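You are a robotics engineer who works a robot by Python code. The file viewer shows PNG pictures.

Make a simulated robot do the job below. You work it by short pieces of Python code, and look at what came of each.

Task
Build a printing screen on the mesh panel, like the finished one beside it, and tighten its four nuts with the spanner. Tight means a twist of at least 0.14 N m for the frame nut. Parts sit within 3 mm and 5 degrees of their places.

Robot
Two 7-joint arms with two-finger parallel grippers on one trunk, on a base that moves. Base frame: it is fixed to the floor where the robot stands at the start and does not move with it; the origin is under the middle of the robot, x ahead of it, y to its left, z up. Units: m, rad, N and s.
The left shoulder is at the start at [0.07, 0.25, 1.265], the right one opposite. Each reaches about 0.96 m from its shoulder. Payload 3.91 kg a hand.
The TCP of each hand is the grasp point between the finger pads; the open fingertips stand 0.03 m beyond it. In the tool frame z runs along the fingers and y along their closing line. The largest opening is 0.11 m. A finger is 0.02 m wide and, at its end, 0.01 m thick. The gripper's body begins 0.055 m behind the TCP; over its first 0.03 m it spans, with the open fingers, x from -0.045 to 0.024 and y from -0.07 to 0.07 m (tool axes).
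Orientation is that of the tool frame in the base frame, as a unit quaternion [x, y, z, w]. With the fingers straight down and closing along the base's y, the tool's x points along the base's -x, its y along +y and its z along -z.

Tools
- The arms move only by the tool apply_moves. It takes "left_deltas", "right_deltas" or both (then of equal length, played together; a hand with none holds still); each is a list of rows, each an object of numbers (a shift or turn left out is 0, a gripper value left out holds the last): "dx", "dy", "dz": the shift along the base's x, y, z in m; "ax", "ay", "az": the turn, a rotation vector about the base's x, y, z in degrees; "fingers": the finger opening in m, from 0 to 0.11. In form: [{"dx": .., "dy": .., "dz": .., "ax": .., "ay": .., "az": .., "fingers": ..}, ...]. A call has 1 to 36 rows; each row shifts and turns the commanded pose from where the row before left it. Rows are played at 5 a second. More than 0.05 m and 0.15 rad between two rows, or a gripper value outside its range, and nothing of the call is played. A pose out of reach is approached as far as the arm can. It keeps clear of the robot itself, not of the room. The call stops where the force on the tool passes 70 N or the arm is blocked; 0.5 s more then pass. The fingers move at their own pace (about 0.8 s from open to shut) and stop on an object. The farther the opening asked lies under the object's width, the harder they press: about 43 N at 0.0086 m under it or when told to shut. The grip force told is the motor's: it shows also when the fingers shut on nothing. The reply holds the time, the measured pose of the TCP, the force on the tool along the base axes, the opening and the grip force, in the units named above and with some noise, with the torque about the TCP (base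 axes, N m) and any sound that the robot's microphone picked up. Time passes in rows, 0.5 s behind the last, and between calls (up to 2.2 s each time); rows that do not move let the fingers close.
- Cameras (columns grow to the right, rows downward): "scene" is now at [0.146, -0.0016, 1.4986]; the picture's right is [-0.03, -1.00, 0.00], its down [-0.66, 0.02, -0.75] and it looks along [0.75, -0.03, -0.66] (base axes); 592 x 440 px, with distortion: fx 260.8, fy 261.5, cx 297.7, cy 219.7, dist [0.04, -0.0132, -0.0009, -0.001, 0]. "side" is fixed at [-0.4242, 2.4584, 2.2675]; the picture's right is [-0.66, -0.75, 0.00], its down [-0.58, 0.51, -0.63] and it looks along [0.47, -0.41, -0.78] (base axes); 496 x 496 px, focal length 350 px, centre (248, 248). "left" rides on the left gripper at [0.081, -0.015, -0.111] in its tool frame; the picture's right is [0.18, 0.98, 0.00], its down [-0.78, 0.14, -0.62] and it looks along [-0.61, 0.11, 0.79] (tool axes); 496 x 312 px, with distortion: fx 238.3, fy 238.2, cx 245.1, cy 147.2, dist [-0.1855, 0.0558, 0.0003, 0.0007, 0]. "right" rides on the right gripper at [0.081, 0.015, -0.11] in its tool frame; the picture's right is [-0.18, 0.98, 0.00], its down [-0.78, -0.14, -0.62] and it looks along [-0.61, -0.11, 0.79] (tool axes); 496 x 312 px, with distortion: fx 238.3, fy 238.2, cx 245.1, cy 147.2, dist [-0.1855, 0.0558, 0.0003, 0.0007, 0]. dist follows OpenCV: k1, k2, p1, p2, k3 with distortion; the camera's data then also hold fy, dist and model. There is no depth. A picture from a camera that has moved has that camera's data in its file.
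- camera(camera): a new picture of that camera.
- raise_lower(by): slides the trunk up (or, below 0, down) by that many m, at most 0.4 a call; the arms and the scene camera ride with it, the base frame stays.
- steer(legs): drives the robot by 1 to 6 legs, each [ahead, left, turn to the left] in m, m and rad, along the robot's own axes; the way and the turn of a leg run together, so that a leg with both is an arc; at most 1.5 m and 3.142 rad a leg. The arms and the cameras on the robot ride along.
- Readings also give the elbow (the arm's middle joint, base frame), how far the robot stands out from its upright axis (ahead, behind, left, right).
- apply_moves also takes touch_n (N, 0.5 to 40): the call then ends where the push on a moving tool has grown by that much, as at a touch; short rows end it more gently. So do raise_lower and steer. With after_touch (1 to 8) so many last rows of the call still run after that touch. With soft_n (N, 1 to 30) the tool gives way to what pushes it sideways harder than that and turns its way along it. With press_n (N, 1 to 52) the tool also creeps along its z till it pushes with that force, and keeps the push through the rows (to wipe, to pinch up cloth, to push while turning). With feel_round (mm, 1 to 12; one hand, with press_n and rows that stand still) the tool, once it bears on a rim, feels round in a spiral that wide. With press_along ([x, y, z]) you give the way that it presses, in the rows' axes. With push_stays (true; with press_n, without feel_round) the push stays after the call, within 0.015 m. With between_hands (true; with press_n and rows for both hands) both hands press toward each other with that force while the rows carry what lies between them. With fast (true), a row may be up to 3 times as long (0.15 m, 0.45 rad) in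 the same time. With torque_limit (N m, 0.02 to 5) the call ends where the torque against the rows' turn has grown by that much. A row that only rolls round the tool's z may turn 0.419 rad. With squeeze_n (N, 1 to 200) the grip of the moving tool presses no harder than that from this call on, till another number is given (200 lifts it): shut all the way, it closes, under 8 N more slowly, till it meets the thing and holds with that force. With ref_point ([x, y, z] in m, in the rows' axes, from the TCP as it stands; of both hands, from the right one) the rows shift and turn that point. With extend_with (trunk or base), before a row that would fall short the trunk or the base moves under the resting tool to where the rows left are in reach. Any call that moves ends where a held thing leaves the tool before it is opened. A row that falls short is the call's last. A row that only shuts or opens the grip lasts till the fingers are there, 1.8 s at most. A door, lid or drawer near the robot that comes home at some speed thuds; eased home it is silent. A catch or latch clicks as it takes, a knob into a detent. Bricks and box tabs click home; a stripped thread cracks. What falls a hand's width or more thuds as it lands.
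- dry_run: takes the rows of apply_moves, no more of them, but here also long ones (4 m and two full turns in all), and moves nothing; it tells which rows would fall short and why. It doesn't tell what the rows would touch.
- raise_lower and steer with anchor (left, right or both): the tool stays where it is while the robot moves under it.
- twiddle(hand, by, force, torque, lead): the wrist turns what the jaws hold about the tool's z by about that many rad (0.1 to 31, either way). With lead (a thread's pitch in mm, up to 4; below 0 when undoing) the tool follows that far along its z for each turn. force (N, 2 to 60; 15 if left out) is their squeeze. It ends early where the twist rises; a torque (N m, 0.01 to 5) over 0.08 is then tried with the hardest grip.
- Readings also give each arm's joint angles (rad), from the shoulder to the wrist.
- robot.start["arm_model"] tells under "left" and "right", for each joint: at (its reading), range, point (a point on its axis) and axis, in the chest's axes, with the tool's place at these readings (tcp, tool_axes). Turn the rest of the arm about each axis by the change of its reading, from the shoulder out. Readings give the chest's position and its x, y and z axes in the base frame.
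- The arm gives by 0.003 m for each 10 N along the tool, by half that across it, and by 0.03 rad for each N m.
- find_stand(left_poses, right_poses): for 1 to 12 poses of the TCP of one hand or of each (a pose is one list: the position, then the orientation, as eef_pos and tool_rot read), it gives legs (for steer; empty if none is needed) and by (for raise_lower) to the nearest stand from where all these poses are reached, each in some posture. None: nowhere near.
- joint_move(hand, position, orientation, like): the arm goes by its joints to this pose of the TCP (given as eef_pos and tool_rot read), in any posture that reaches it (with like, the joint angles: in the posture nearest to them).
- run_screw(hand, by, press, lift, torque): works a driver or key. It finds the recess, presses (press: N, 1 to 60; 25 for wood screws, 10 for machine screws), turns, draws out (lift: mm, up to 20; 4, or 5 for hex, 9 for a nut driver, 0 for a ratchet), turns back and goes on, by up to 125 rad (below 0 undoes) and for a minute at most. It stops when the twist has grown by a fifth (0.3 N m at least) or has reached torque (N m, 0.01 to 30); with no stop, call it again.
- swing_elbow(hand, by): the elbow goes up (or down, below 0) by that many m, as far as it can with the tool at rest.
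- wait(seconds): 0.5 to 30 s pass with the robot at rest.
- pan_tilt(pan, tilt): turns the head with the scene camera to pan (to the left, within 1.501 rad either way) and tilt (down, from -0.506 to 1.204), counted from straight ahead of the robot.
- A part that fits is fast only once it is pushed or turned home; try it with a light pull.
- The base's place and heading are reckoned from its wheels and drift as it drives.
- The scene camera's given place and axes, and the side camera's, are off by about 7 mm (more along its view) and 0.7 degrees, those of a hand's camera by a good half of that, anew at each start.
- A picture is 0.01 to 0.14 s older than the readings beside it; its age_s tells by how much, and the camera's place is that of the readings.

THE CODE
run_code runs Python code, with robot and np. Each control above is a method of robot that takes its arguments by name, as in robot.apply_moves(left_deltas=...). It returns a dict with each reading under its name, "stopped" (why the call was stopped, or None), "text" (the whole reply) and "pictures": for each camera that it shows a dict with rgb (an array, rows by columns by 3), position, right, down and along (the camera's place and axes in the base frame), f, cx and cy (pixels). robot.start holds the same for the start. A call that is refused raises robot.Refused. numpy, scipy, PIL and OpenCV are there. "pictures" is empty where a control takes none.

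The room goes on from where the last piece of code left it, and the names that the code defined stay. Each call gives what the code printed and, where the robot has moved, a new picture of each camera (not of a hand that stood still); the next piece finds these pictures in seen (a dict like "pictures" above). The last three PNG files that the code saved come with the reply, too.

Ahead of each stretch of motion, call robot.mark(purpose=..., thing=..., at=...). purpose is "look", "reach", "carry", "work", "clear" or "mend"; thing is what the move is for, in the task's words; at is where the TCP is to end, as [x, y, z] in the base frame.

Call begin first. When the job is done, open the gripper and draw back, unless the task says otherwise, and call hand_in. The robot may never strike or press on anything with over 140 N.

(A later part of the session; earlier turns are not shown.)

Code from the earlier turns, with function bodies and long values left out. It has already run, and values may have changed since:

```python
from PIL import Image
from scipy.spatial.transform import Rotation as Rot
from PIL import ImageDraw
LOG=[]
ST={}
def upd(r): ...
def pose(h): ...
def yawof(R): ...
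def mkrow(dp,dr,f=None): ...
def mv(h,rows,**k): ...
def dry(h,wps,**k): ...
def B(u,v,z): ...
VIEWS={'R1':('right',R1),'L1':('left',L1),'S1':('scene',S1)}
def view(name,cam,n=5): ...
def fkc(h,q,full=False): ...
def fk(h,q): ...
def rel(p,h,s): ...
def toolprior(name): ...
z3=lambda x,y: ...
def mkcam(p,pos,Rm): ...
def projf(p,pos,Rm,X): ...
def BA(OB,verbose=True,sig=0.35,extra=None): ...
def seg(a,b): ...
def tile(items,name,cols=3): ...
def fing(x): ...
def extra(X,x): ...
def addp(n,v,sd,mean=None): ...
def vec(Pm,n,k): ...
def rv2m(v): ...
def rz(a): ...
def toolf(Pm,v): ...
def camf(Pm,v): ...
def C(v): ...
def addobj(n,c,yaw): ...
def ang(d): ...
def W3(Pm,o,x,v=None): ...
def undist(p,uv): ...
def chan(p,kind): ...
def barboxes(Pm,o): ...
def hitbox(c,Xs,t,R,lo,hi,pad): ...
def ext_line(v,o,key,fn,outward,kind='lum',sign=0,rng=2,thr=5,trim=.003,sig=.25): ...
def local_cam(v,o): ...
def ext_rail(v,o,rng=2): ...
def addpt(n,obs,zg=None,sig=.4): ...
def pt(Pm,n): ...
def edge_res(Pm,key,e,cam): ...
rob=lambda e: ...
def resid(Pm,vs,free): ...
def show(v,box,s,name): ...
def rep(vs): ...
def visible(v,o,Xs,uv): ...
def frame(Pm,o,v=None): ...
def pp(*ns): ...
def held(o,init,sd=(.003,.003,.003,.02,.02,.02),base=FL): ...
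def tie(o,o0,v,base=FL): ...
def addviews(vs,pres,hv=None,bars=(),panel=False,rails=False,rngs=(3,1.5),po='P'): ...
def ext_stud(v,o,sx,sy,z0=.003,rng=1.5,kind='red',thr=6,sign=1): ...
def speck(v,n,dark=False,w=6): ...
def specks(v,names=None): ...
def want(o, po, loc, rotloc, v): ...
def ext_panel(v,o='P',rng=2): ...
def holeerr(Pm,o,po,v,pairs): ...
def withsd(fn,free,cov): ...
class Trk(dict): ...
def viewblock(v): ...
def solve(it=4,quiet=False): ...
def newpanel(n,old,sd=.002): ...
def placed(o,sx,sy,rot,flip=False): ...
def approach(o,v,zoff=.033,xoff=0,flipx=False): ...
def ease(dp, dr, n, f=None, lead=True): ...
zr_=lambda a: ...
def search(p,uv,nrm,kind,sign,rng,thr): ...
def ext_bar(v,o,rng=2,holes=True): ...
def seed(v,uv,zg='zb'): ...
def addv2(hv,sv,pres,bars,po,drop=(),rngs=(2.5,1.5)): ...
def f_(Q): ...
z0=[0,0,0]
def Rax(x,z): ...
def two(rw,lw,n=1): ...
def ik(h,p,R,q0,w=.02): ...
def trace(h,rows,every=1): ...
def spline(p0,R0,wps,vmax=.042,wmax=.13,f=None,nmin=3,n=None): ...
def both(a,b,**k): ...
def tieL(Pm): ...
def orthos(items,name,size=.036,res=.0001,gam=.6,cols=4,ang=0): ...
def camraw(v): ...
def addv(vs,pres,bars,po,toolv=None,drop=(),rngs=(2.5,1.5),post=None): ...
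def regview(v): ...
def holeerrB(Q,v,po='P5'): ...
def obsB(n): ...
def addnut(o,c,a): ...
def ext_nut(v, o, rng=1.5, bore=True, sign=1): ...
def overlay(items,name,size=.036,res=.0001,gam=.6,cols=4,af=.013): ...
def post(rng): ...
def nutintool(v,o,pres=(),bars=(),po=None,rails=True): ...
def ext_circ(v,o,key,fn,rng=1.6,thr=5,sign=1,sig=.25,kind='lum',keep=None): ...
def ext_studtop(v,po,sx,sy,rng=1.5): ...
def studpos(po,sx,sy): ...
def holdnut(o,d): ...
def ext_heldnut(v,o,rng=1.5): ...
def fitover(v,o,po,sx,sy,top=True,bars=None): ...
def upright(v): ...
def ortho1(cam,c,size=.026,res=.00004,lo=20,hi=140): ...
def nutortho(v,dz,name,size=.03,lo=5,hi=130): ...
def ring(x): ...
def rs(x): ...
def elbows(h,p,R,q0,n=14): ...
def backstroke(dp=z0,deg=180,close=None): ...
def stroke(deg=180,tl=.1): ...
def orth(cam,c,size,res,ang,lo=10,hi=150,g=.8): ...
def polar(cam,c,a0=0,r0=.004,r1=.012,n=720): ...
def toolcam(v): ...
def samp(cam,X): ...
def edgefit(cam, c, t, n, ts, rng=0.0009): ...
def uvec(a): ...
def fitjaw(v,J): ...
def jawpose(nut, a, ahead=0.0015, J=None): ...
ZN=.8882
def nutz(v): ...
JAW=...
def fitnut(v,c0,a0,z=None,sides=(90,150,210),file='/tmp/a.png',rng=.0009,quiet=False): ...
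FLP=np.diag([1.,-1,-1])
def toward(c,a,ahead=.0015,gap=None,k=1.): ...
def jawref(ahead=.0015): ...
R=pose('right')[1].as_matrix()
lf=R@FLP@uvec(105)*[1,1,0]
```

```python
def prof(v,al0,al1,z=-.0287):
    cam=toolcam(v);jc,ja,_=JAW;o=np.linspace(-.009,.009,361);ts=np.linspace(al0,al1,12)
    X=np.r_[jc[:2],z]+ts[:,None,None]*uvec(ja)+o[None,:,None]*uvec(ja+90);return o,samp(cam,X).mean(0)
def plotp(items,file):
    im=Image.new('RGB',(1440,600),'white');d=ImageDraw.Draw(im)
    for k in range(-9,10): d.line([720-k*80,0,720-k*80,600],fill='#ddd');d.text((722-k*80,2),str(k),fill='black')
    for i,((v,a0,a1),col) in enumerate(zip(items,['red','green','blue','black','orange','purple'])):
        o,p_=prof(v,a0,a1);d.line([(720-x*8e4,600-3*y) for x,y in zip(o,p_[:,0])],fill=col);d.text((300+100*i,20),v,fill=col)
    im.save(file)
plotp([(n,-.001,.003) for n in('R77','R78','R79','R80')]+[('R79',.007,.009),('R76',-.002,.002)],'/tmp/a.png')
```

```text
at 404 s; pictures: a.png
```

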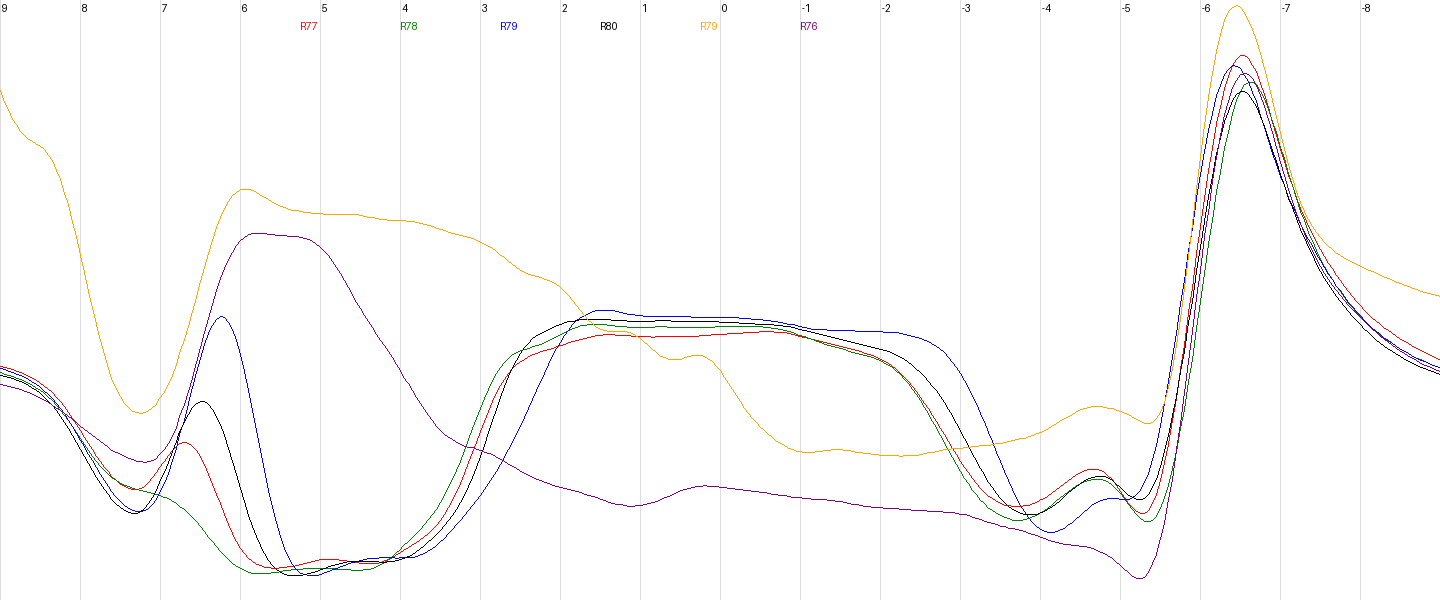

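```python
R=pose('right')[1].as_matrix();ax_=R@FLP@uvec(15)*[1,1,0];lf=R@FLP@uvec(105)*[1,1,0]
rows=[mkrow(z0,-ax_*1.1)]*2+[mkrow(-lf*.00025,z0)]*3+[mkrow(z0,ax_*1.1)]*2+[mkrow(z0,z0)]*2
r=mv('right',rows,press_n=2.5,push_stays=True,ref_point=jawref(.001))
v=view('R81','right',n=16);c,a=fitnut('R81',JAW[0]+.001*uvec(15),15,rng=.0007)
```

```text
right t 405.8 pos [0.9789 0.5082 0.9118] yaw -146.87 z [ 0.0058  0.0017 -1.    ] F [-0.1, 0.9, -1.6] T [0.02, -0.01, -0.03] w 0.0135 g 42.6 j [1.056, 0.522, -1.543, 2.206, -2.077, 1.644, 1.255] elb [1.0546, 0.1463, 1.0835] STOP None
["right joints allow a turn about the tool's z of: [1.92, -4.538]"]
R81 nut ahead 0.63 left -0.49 ang 0.80 dr 0.19 rms 0.27 n 26 gap -5.1
at 406 s; pictures: scene, right, side, a.png
```

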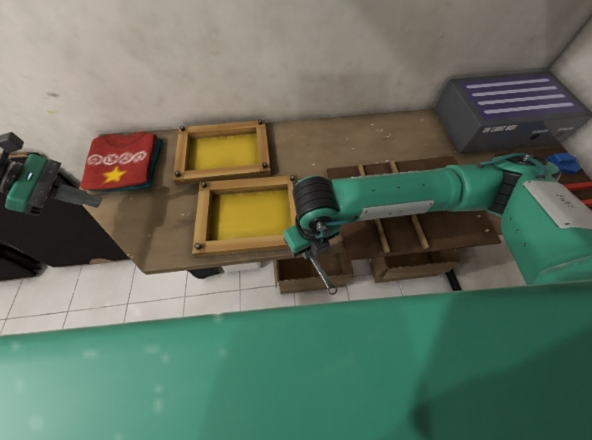

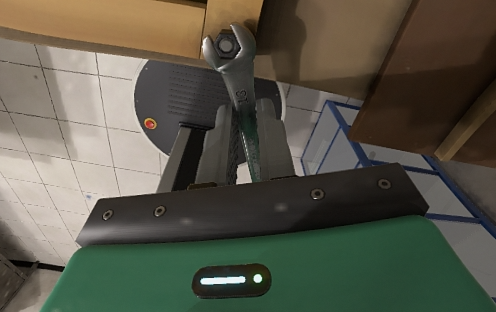

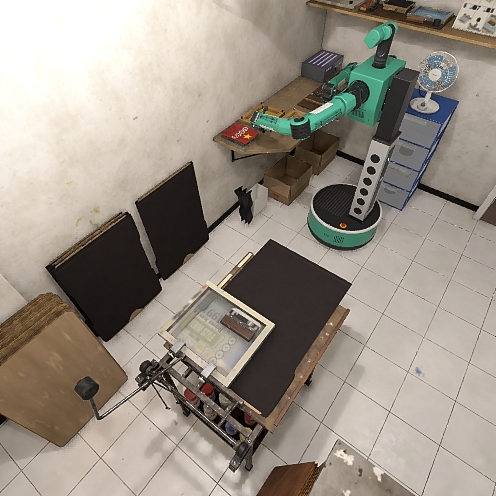

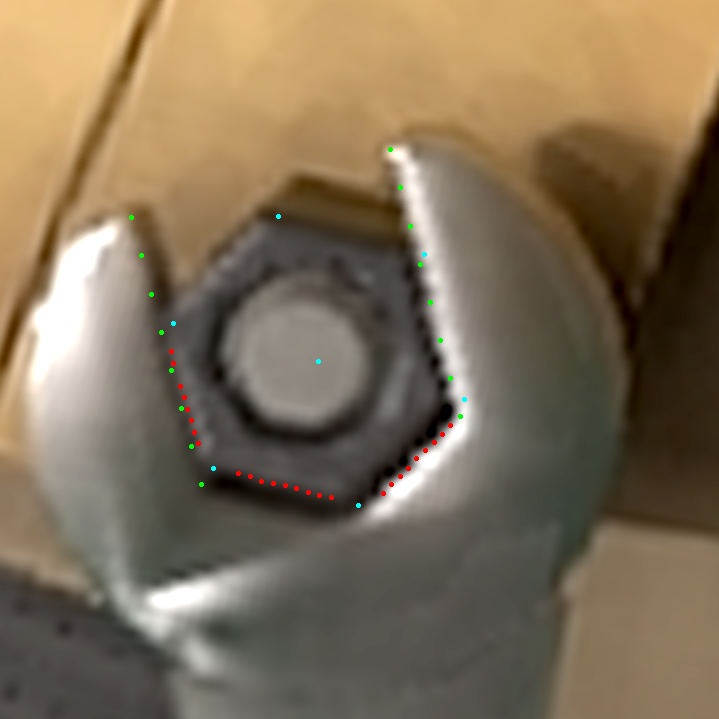

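```python
TL=[]
def nuttorque(r,ahead=.0012):
    ref=np.array(jawref(ahead));F=np.array(r['right_contact_force']);T=np.array(r['right_torque'])
    Fm=np.array(r['right_mean force']) if 'right_mean force' in r else F
    a=T[2]+np.cross(-ref,F)[2];b=T[2]+np.cross(-ref,Fm)[2];TL.append((r['time'],yawof(pose('right')[1]),a,b))
    print('  yaw %.2f nut twist %.3f (with mean force %.3f)'%(TL[-1][1],a,b),F,Fm,T);return b
def turn(deg,rate,tl,ahead=.0012,dz=0,still=0):
    n=int(np.ceil(abs(deg)/rate));rows=[mkrow([0,0,dz/n],[0,0,-deg/n])]*n+[mkrow(z0,z0)]*still
    r=mv('right',rows,ref_point=jawref(ahead),torque_limit=tl);nuttorque(r,ahead);return r
robot.mark(purpose='work',thing='frame nut',at=[float(x) for x in pose('right')[0]+[-.008,.015,-.001]])
r=turn(30,1.5,.12,dz=-.001)
print(r['text'])
v=view('R82','right',n=10);s=view('S82','scene',n=4);c,a=fitnut('R82',JAW[0]+.001*uvec(15),15,rng=.0007)
```

```text
right t 411.3 pos [0.9725 0.532  0.9084] yaw -176.79 z [ 0.0061 -0.0018 -1.    ] F [-0.5, -2.3, 1.4] T [0.03, -0.1, 0.0] w 0.0135 g 42.7 j [0.969, 0.447, -1.468, 2.173, -2.124, 1.733, 1.768] elb [1.0405, 0.1698, 1.048] STOP None
["right joints allow a turn about the tool's z of: [1.396, -5.061]"]
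  yaw -176.79 nut twist 0.111 (with mean force 0.111) [-0.5 -2.3  1.4] [-0.5 -2.3  1.4] [ 0.03 -0.1   0.  ]
time: 411.3
left_eef_pos: [1.0243, 1.0163, 0.9853]
left_tool_rot: [0.713, -0.59, 0.292, 0.241]
left_contact_force: [0.6, 0.3, 0.1]
left_torque: [0.01, -0.02, 0.0]
left_width: 0.0
left_grip_force: 33.5
left_joint angles: [1.216, 1.405, -1.517, 1.669, 2.302, -1.162, 1.564]
left_elbow: [0.6415, 1.1592, 1.2316]
right_eef_pos: [0.9725, 0.532, 0.9084]
right_tool_rot: [1.0, 0.028, 0.003, 0.001]
right_contact_force: [-0.5, -2.3, 1.4]
right_torque: [0.03, -0.1, 0.0]
right_width: 0.0135
right_grip_force: 42.7
right_joint angles: [0.969, 0.447, -1.468, 2.173, -2.124, 1.733, 1.768]
right_elbow: [1.0405, 0.1698, 1.048]
right joints allow a turn about the tool's z of: [1.396, -5.061]
trunk travel left (down, up): [-0.695, 0.245]
robot x, y, heading: [0.6065, 0.5044, 0.177]
stands out: [0.558, 0.29, 0.707, 0.471]
chest position: [0.6086, 0.5063, 1.2584]
chest axes: [[0.9848, 0.1737, -0.0029], [-0.1737, 0.9848, -0.0014], [0.0026, 0.0018, 1.0]]
head pan, tilt: [-0.099, 1.03]
R82 nut ahead 1.05 left -0.80 ang 2.96 dr 0.20 rms 0.27 n 26 gap -8.5
at 411 s; pictures: scene, right, side, a.png
```

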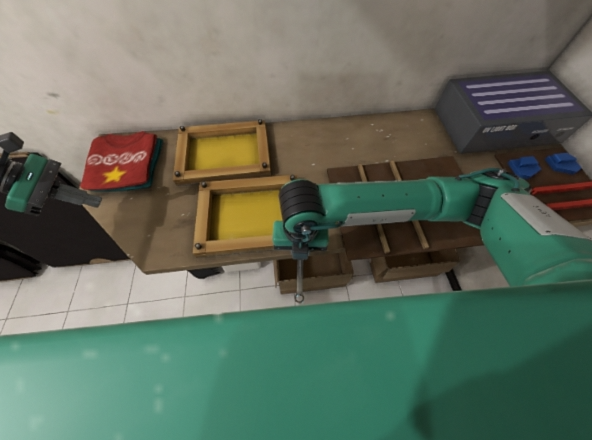

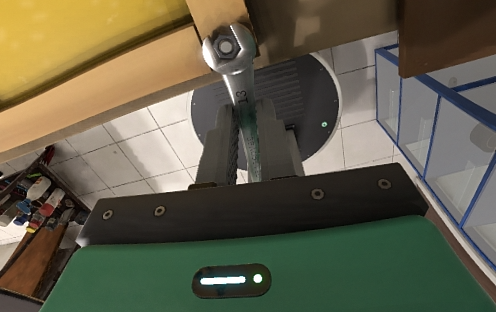

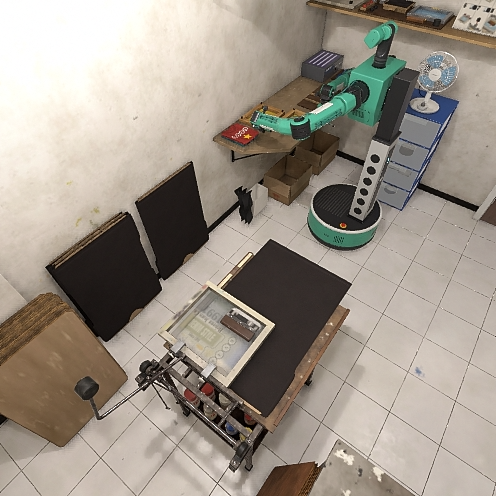

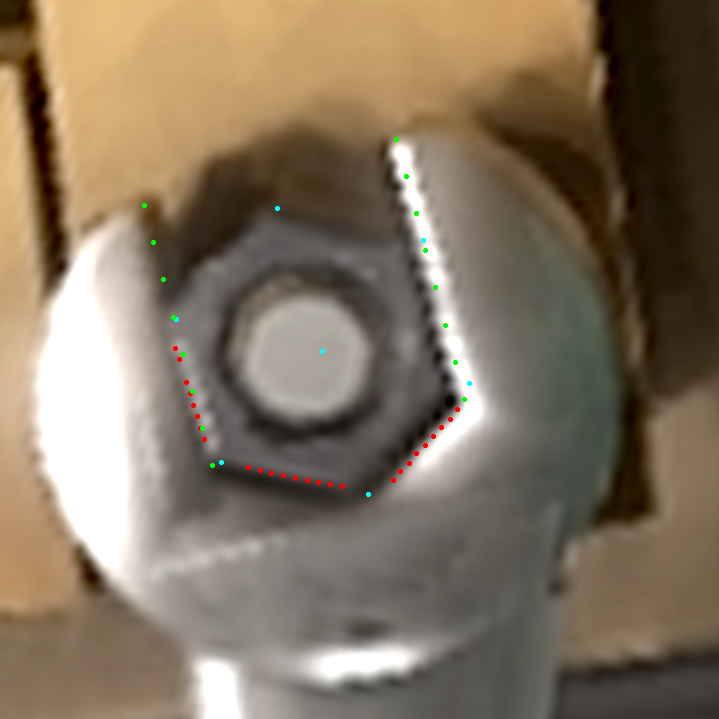

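```python
r=turn(12,1.5,.12,dz=.0012,still=3)
print([l for l in r['text'].split('\n') if 'mean' in l or 'sound' in l])
v=view('R83','right',n=10);s=view('S83','scene',n=4)
f=tile([(VIEWS[n][1],(170,160,330,280),4) for n in('S76','S82','S83')],'/tmp/a.png')
```

```text
right t 413.9 pos [0.9708 0.5427 0.9089] yaw -188.83 z [ 0.0018 -0.0021 -1.    ] F [-1.1, -0.1, -3.1] T [0.07, 0.13, 0.05] w 0.0135 g 43.2 j [0.935, 0.41, -1.433, 2.152, -2.138, 1.77, 1.97] elb [1.0398, 0.1824, 1.0377] STOP None
["right joints allow a turn about the tool's z of: [1.222, -5.236]"]
  yaw -188.83 nut twist 0.060 (with mean force 0.096) [-1.1 -0.1 -3.1] [-0.94 -0.83 -3.48] [0.07 0.13 0.05]
['left_mean force: [-0.1, 0.0, -0.28]', 'right_mean force: [-0.94, -0.83, -3.48]']
at 414 s; pictures: scene, right, side, t.png, a.png
```

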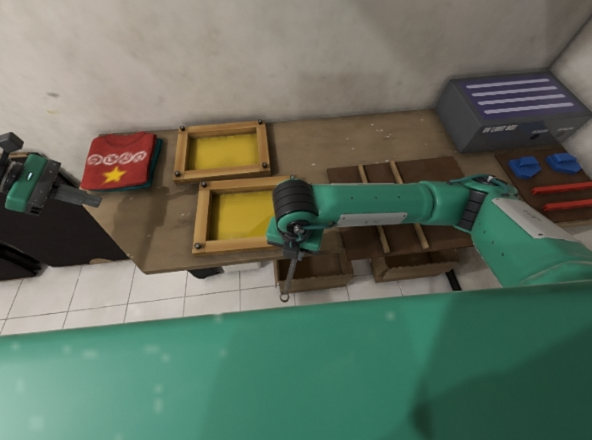

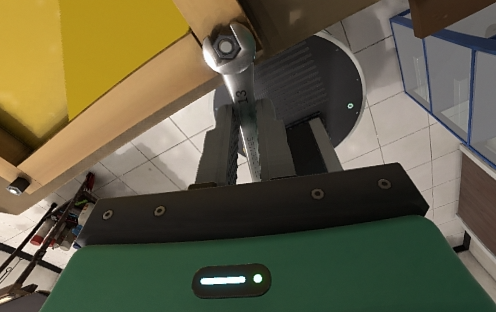

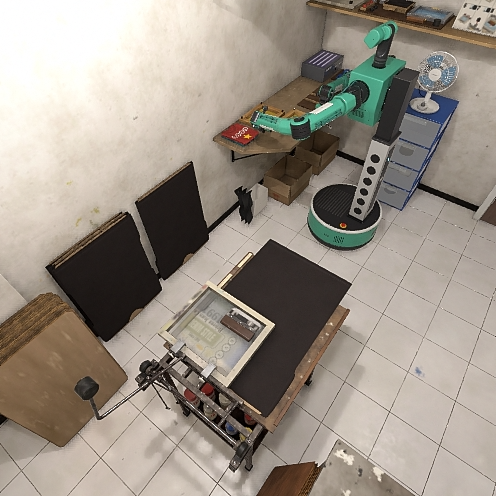

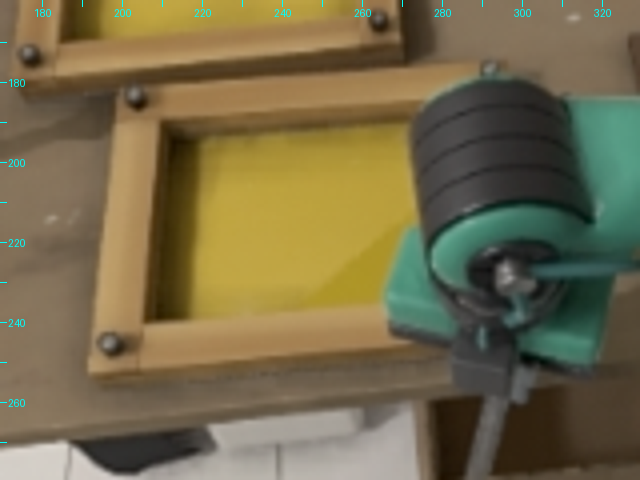

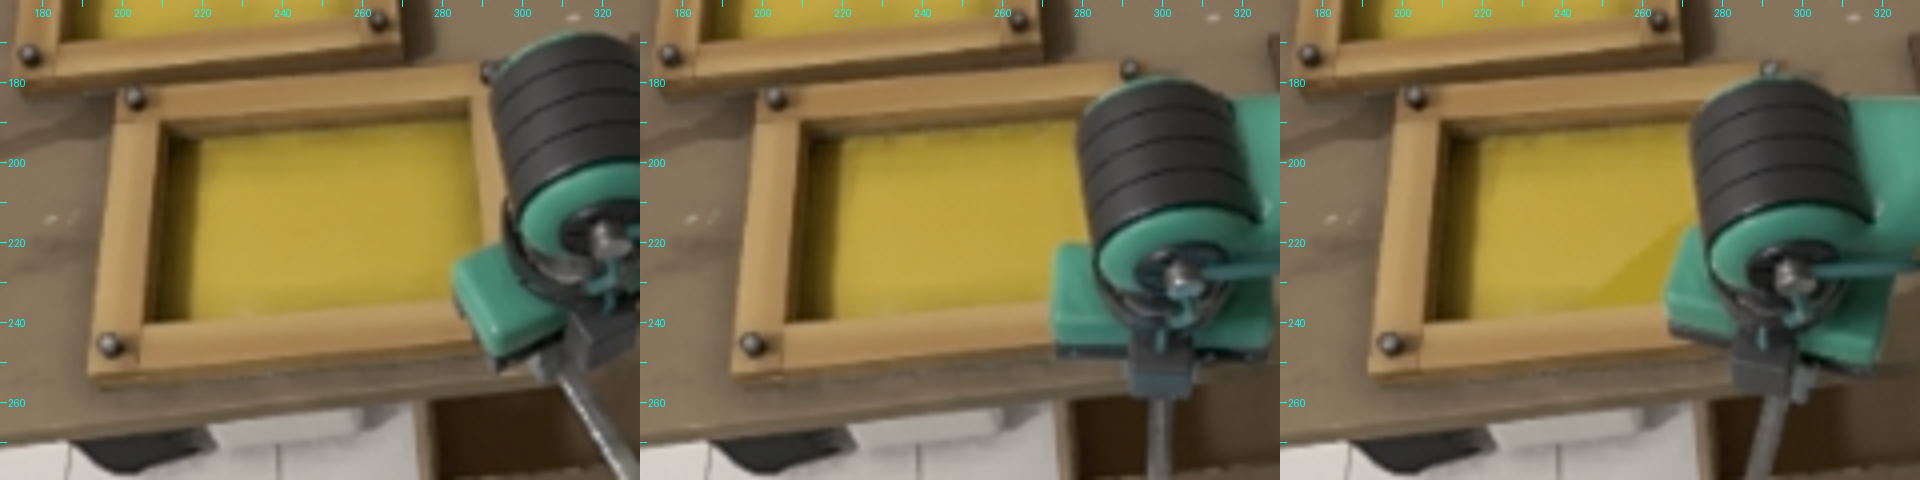

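```python
r=turn(30,2.,.15,dz=-.0004,still=3)
v=view('R84','right',n=10);s=view('S84','scene',n=4)
f=tile([(VIEWS[n][1],(170,160,330,280),4) for n in('S76','S84')],'/tmp/a.png',cols=2)
```

```text
right t 416.0 pos [0.9723 0.5529 0.9104] yaw -201.20 z [ 0.0039 -0.0007 -1.    ] F [-0.2, 1.0, -0.3] T [-0.01, -0.04, 0.05] w 0.0135 g 43.4 j [0.962, 0.387, -1.456, 2.128, -2.124, 1.749, 2.201] elb [1.0464, 0.1918, 1.043] STOP stopped in row 7 (right hand): the torque grew by the amount asked; the commanded pose is now the measured one
["right joints allow a turn about the tool's z of: [1.047, -5.411]", 'stopped in row 7 (right hand): the torque grew by the amount asked; the commanded pose is now the measured one']
  yaw -201.20 nut twist 0.006 (with mean force 0.006) [-0.2  1.  -0.3] [-0.2  1.  -0.3] [-0.01 -0.04  0.05]
at 416 s; pictures: scene, right, side, t.png, a.png
```

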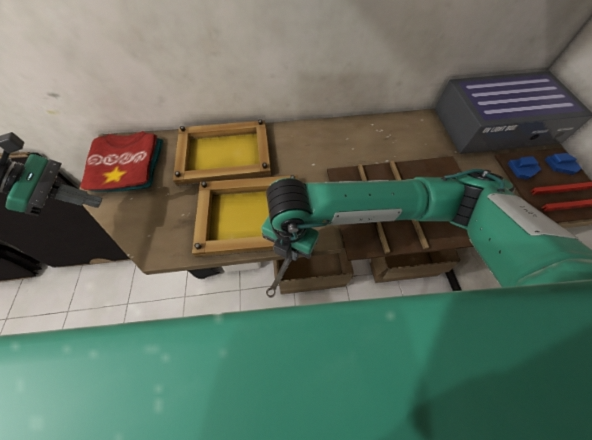

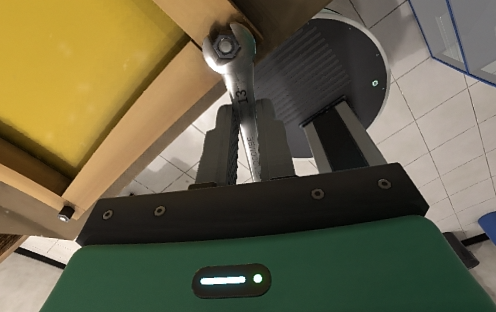

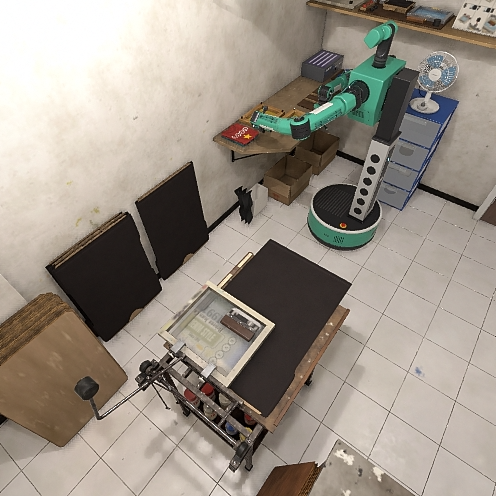

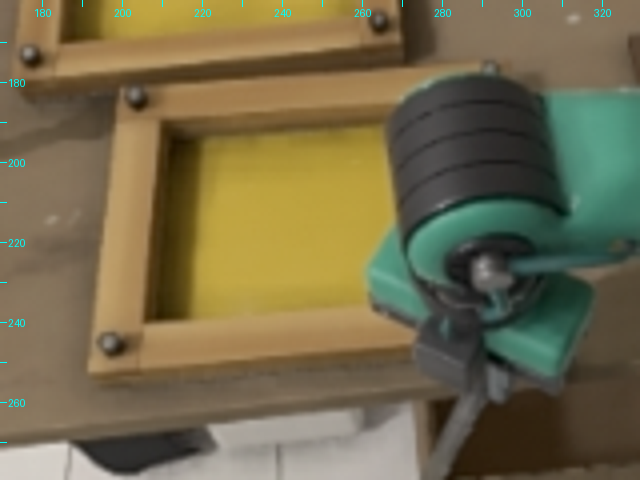

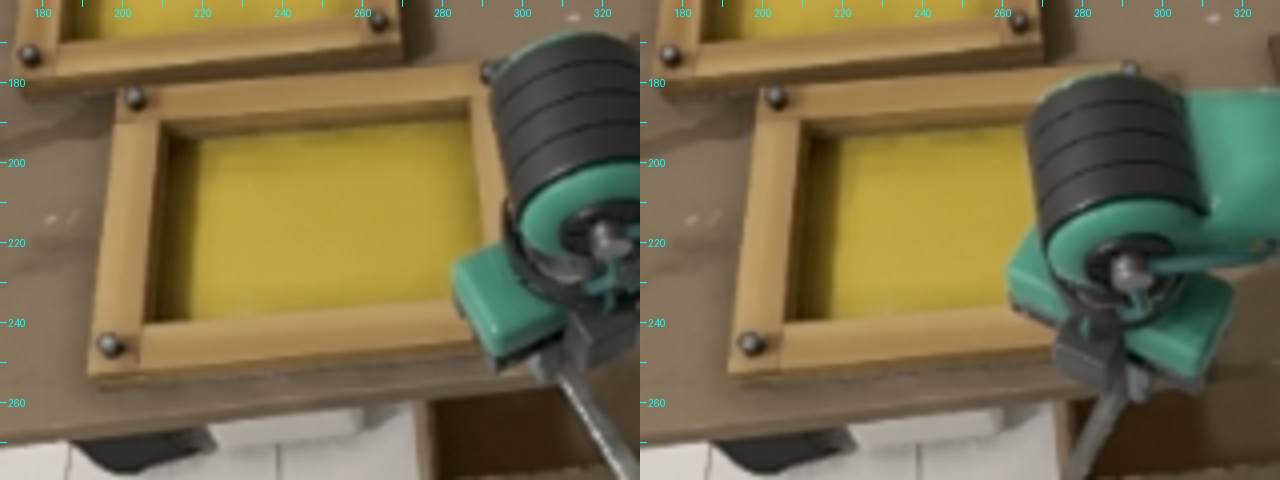

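```python
def hold(t=.5,ahead=.0012):
    r=upd(robot.wait(seconds=t));return nuttorque(r,ahead)
r=turn(10,2.,.4,still=3)
p_=robot.camera(camera='right');print({k:p_[k] for k in p_ if k.startswith('right_') and ('force' in k or 'torque' in k)})
p_=robot.camera(camera='right');print({k:p_[k] for k in p_ if k.startswith('right_') and ('force' in k or 'torque' in k)},p_.get('time'))
v=view('R85','right',n=10);s=view('S85','scene',n=4)
f=tile([(VIEWS[n][1],(170,160,330,280),4) for n in('S76','S85')],'/tmp/a.png',cols=2)
```

```text
right t 418.0 pos [0.9754 0.5614 0.9099] yaw -210.85 z [ 0.0068  0.0023 -1.    ] F [-1.0, 2.2, -0.7] T [0.05, -0.01, 0.2] w 0.0135 g 43.3 j [0.937, 0.367, -1.426, 2.108, -2.143, 1.772, 2.349] elb [1.0416, 0.2005, 1.0375] STOP None
["right joints allow a turn about the tool's z of: [0.873, -5.585]"]
  yaw -210.85 nut twist 0.126 (with mean force 0.133) [-1.   2.2 -0.7] [ 0.    1.53 -0.77] [ 0.05 -0.01  0.2 ]
{}
{} None
at 418 s; pictures: scene, right, side, t.png, a.png
```

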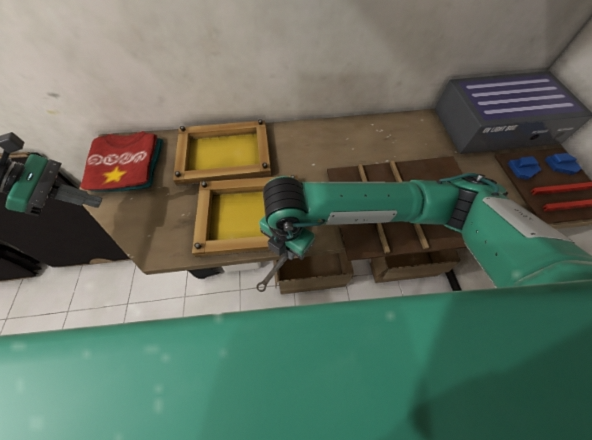

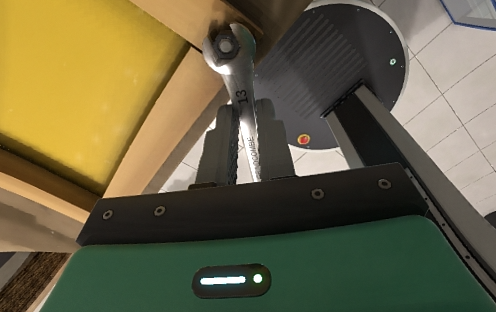

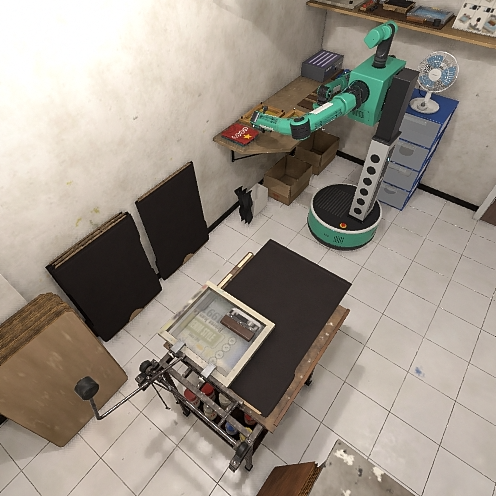

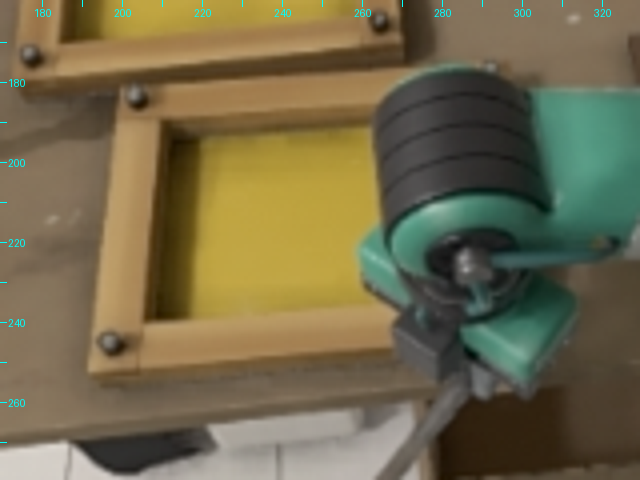

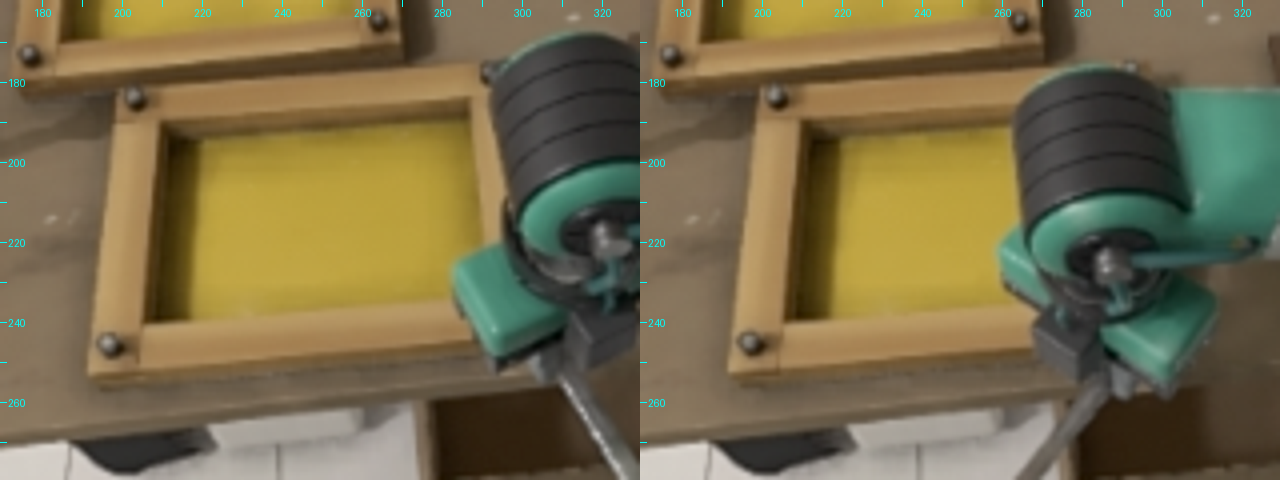

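```python
r=turn(20,2.5,.4,still=3)
v=view('R86','right',n=10);s=view('S86','scene',n=4)
f=tile([(VIEWS[n][1],(170,160,330,280),4) for n in('S76','S86')],'/tmp/a.png',cols=2)
```

```text
right t 420.7 pos [0.9863 0.5751 0.9099] yaw -231.08 z [ 0.0036 -0.0017 -1.    ] F [-2.8, 0.3, 0.4] T [0.11, 0.03, 0.17] w 0.0135 g 43.0 j [0.89, 0.325, -1.36, 2.054, -2.171, 1.822, 2.648] elb [1.0343, 0.2155, 1.0174] STOP None
["right joints allow a turn about the tool's z of: [0.524, -5.934]"]
  yaw -231.08 nut twist 0.263 (with mean force 0.223) [-2.8  0.3  0.4] [-1.63  0.22 -0.6 ] [0.11 0.03 0.17]
at 421 s; pictures: scene, right, side, t.png, a.png
```

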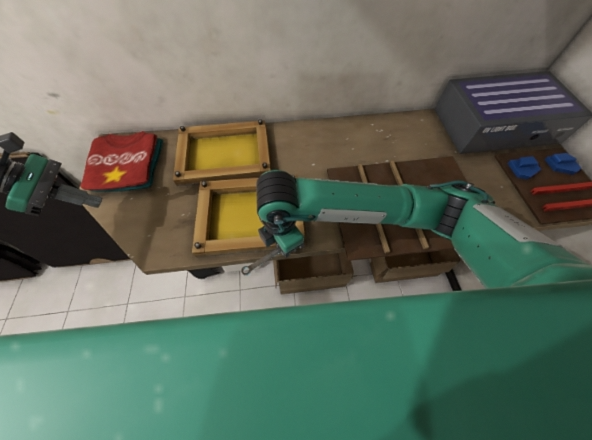

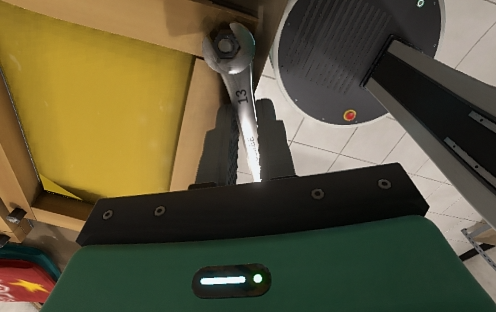

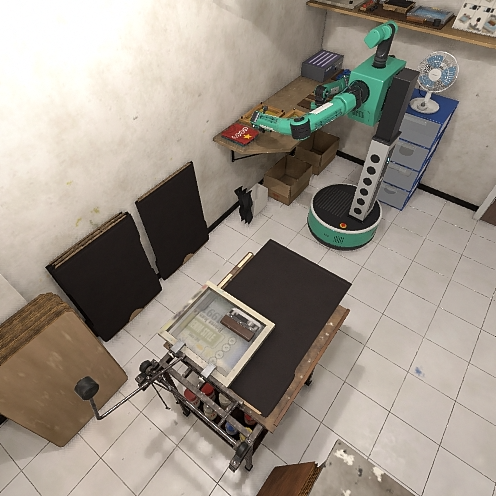

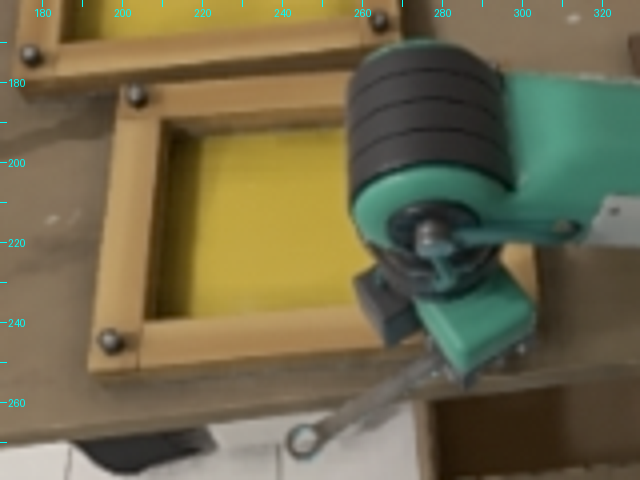

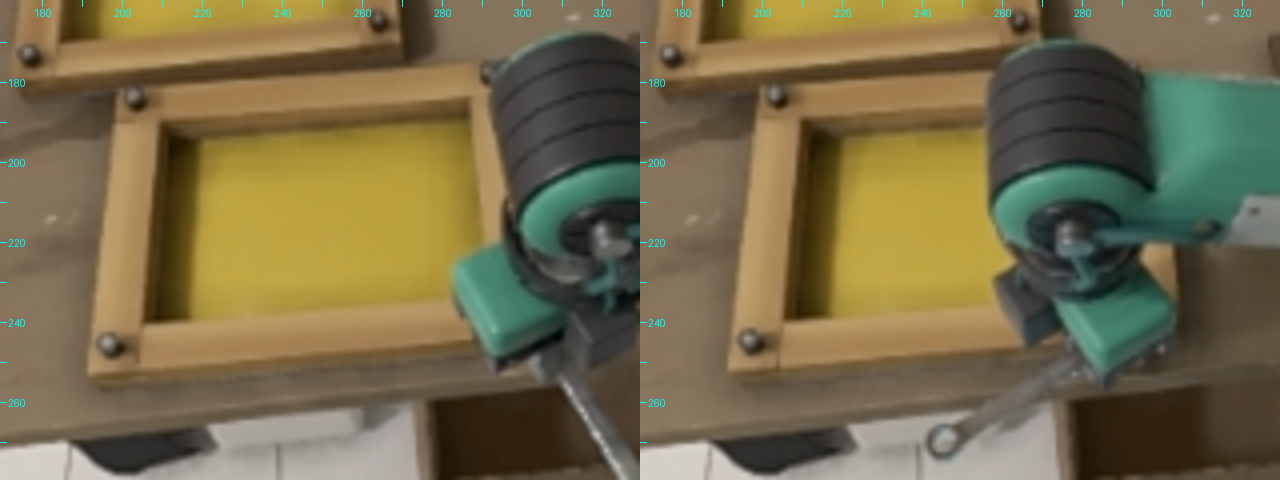

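```python
hold(.5)
c,a=fitnut('R86',JAW[0]+.001*uvec(15),15,rng=.0007)
```

```text
yaw -231.08 nut twist 0.223 (with mean force 0.206) [-2.8  0.3 -0.3] [-2.06 -0.01 -0.26] [0.12 0.08 0.13]
R86 nut ahead 0.38 left 0.25 ang 2.52 dr 0.09 rms 0.13 n 27 gap -7.0
at 421 s; pictures: scene, side, a.png
```

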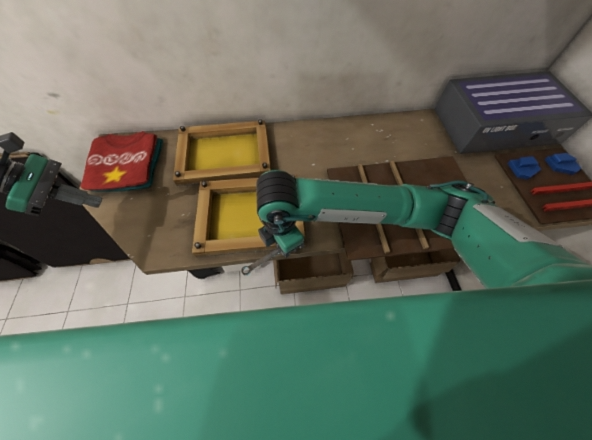

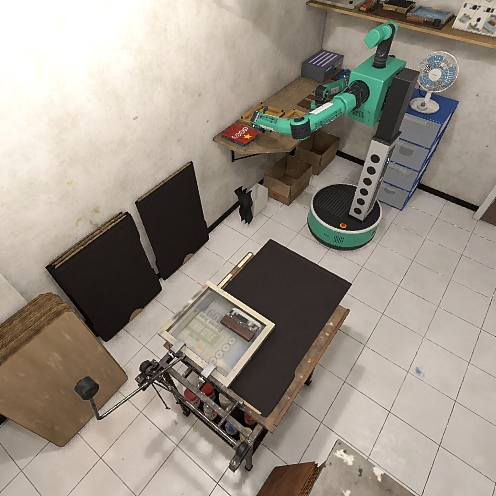

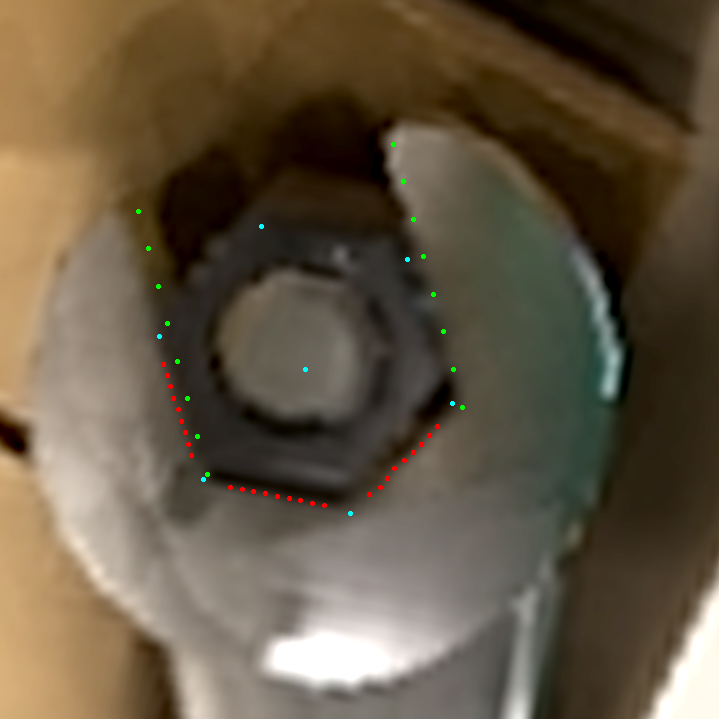

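```python
DONE={(-1,1):(-231.1,[.223,.206])}
def liftoff():
    robot.mark(purpose='clear',thing='spanner',at=[float(x) for x in pose('right')[0]+[0,0,.012]])
    r=mv('right',[mkrow(z0,[0,0,2.]),mkrow(z0,[0,0,1.8]),mkrow([0,0,.003],z0),mkrow([0,0,.004],z0),mkrow([0,0,.006],z0)],ref_point=jawref(.0012));nuttorque(r)
def tonut(key,a,off=(0,0,0),zh=.926):
    p,R=pose('right');nut=studpos('P9',*key)+off
    tg,yw=jawpose(nut,a+180,ahead=.0018);tg[2]=zh
    dy=(yw-yawof(R)+180)%360-180;rv=zr_(dy)
    rows=spline(p,R,[(p+(tg-p)*[.12,.12,0]+[0,0,.018],rv*.1),(p+(tg-p)*[.88,.88,1]+[0,0,.016],rv*.9),(tg,rv)],f=None,vmax=.04)
    print(tg,yw,dy,len(rows));trace('right',rows,5)
    robot.mark(purpose='carry',thing='spanner',at=[float(tg[0]),float(tg[1]),.910])
    r=mv('right',rows);nuttorque(r)
liftoff()
if pose('right')[0][2]>.92 and abs(ST['right_contact_force'][2]+.6)<2:
    tonut((1,-1),-112.4,off=[.001,0,0])
    v=view('R87','right',n=16);s=view('S87','scene',n=6)
    a,fj=orth(toolcam('R87'),np.array([.049,0,nutz('R87')]),(.036,.036),.00005,0,10,200);a.save('/tmp/a.png')
```

```text
right t 422.6 pos [0.9849 0.5724 0.9233] yaw -227.28 z [ 0.0055 -0.0024 -1.    ] F [-0.2, -0.6, -0.9] T [0.02, -0.05, 0.03] w 0.0135 g 42.8 j [0.913, 0.326, -1.354, 2.077, -2.143, 1.84, 2.602] elb [1.0386, 0.2143, 1.0273] STOP None
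["right joints allow a turn about the tool's z of: [0.524, -5.76]"]
  yaw -227.28 nut twist 0.058 (with mean force 0.058) [-0.2 -0.6 -0.9] [-0.2 -0.6 -0.9] [ 0.02 -0.05  0.03]
[1.1323 0.7776 0.926 ] -127.09192986199308 100.19269452279809 15
right 0 [ 0.93  0.3  -1.36  2.04 -2.13  1.83  2.53] err 0.000 elbow [1.07 0.02 1.04]
right 5 [ 1.09  0.16 -1.41  1.76 -2.03  1.72  1.84] err 0.000 elbow [1.11 0.08 1.08]
right 10 [ 1.19  0.01 -1.47  1.46 -1.96  1.62  1.11] err 0.000 elbow [1.13 0.14 1.12]
right 14 [ 1.23 -0.15 -1.5   1.13 -1.92  1.53  0.53] err 0.000 elbow [1.13 0.2  1.14]
right t 426.0 pos [1.1313 0.7781 0.9227] yaw -127.18 z [-0.0009  0.0018 -1.    ] F [0.3, -0.7, -0.9] T [0.0, -0.05, -0.01] w 0.0135 g 42.7 j [1.265, -0.138, -1.539, 1.159, -1.88, 1.513, 0.553] elb [1.0722, 0.4078, 1.1399] STOP None
["right joints allow a turn about the tool's z of: [2.618, -3.491]"]
  yaw -127.18 nut twist 0.022 (with mean force 0.022) [ 0.3 -0.7 -0.9] [ 0.3 -0.7 -0.9] [ 0.   -0.05 -0.01]
at 426 s; pictures: scene, right, side, a.png
```

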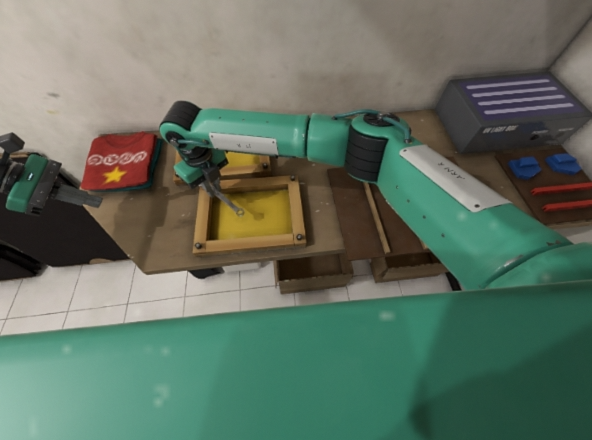

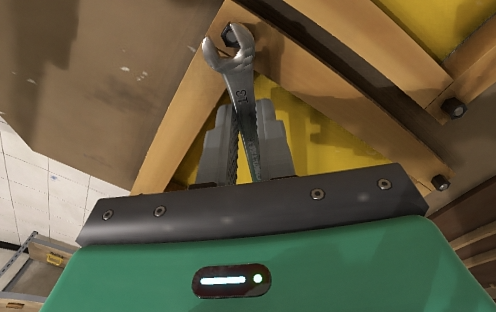

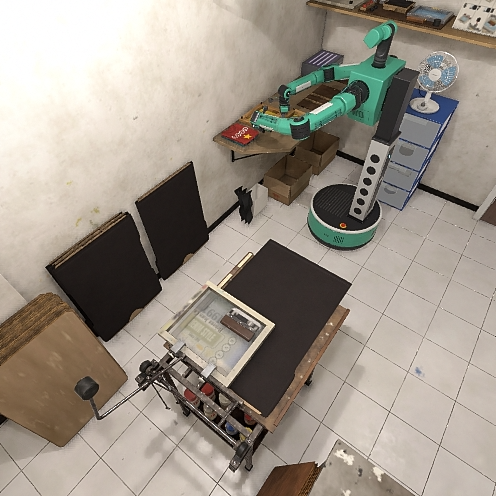

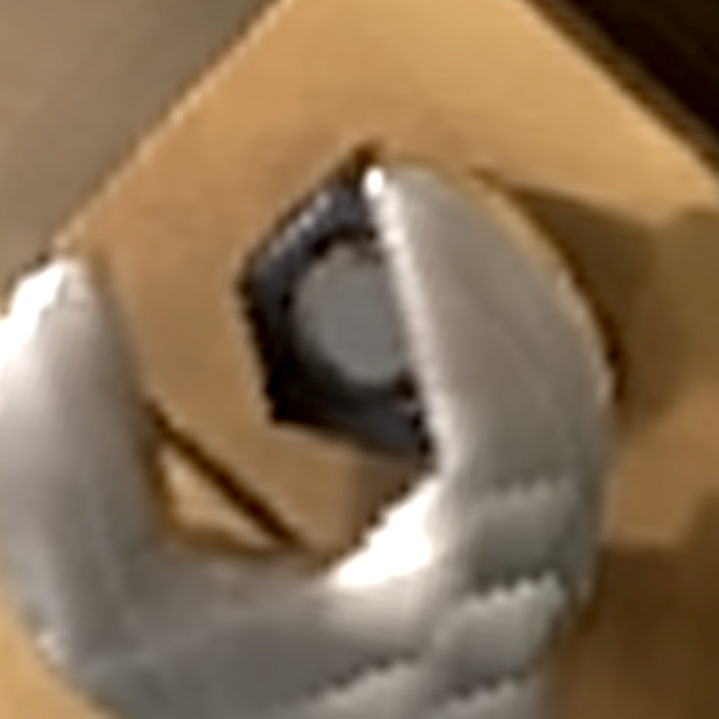

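```python
c,a=fitnut('R87',fj(375,320),15,sides=(90,150))
fr_=[l for l in LOG if l['time']>199 and 'right_eef_pos' in l and (l['right_eef_pos'][2]>.9225 or l['right_grip_force']<1)]
F=np.array([l['right_contact_force'] for l in fr_]);T=np.array([l['right_torque'] for l in fr_]);print(len(F),F.mean(0),F.std(0),T.mean(0),T.std(0))
Ft=np.array([Rot.from_quat(l['right_tool_rot']).inv().apply(l['right_contact_force']) for l in fr_]);print(Ft.mean(0),Ft[-8:].mean(0),T[-8:].mean(0))
```

```text
R87 nut ahead 1.86 left -3.99 ang -1.80 dr -0.00 rms 0.07 n 18 gap 5.8
27 [-0.0852 -0.0667 -0.1741] [0.4656 0.4907 0.4599] [ 0.0044 -0.0007  0.0007] [0.0228 0.0221 0.02  ]
[-0.0037 -0.0936  0.1746] [-0.1404  0.0509  0.4009] [ 0.005  -0.015  -0.0025]
at 426 s; pictures: a.png
```

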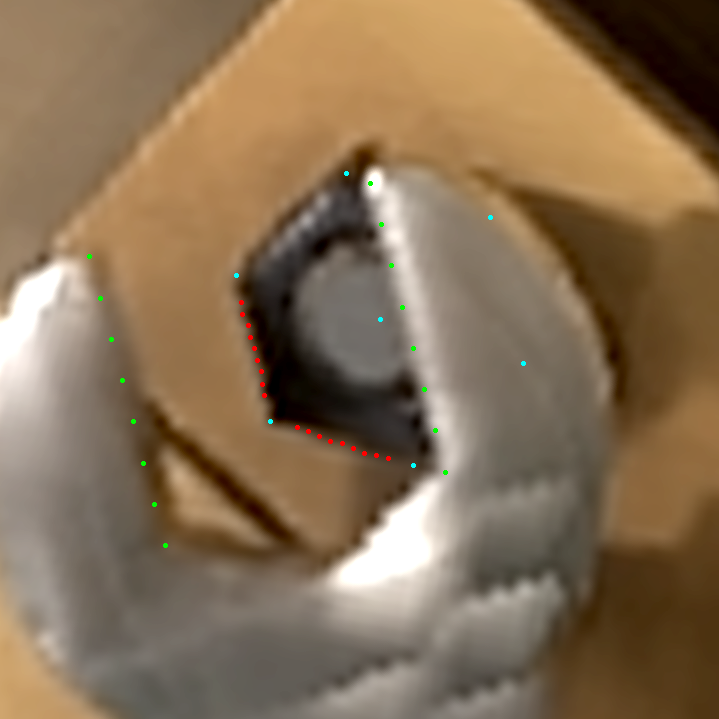

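```python
JAW=(JAW[0]+.00025*uvec(105),JAW[1]+.3,JAW[2])
def nutz(v):
    st=VIEWS[v][1]['st'];R=Rot.from_quat(st['right_tool_rot']).as_matrix()@FLP;X=np.array(st['right_eef_pos'])+R@(JAW[0]*[1,1,0]);return (ZN-X[2])/R[2,2]
def axes():
    R=pose('right')[1].as_matrix()@FLP;ax_=R@uvec(JAW[1])*[1,1,0];ax_/=np.linalg.norm(ax_);return ax_,np.cross([0,0,1.],ax_)
ROLL=2.2
def settle(c,a,da=None,left=-.0006,gap=.0025,k=.95):
    ax_,lf=axes();dp,d_=toward(c,a,ahead=.0016,gap=gap,k=k);da=d_ if da is None else da
    dp=dp-left*lf;dr=np.radians(-ax_*ROLL+[0,0,da]);print(dp,da)
    return mv('right',ease(dp,dr,3),ref_point=jawref(.0016))
settle(c,a,da=-1.5)
v=view('R88','right',n=16);c,a=fitnut('R88',JAW[0]+.0016*uvec(15)-.0008*uvec(105),15,sides=(90,150),rng=.0011)
plotp([('R88',-.001,.003),('R88',.007,.009),('R80',-.001,.003)],'/tmp/b.png')
```

```text
[ 0.0033 -0.0011 -0.0033] -1.5
right t 427.0 pos [1.1326 0.7774 0.9209] yaw -128.57 z [ 0.0302 -0.0121 -0.9995] F [0.6, 0.8, -0.4] T [0.01, -0.02, 0.04] w 0.0135 g 43.0 j [1.267, -0.143, -1.555, 1.162, -1.904, 1.511, 0.592] elb [1.0714, 0.4119, 1.1425] STOP None
["right joints allow a turn about the tool's z of: [2.618, -3.491]"]
R88 nut ahead 2.00 left -0.21 ang 0.38 dr 0.00 rms 0.03 n 18 gap 4.4
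at 427 s; pictures: scene, right, side, a.png, b.png
```

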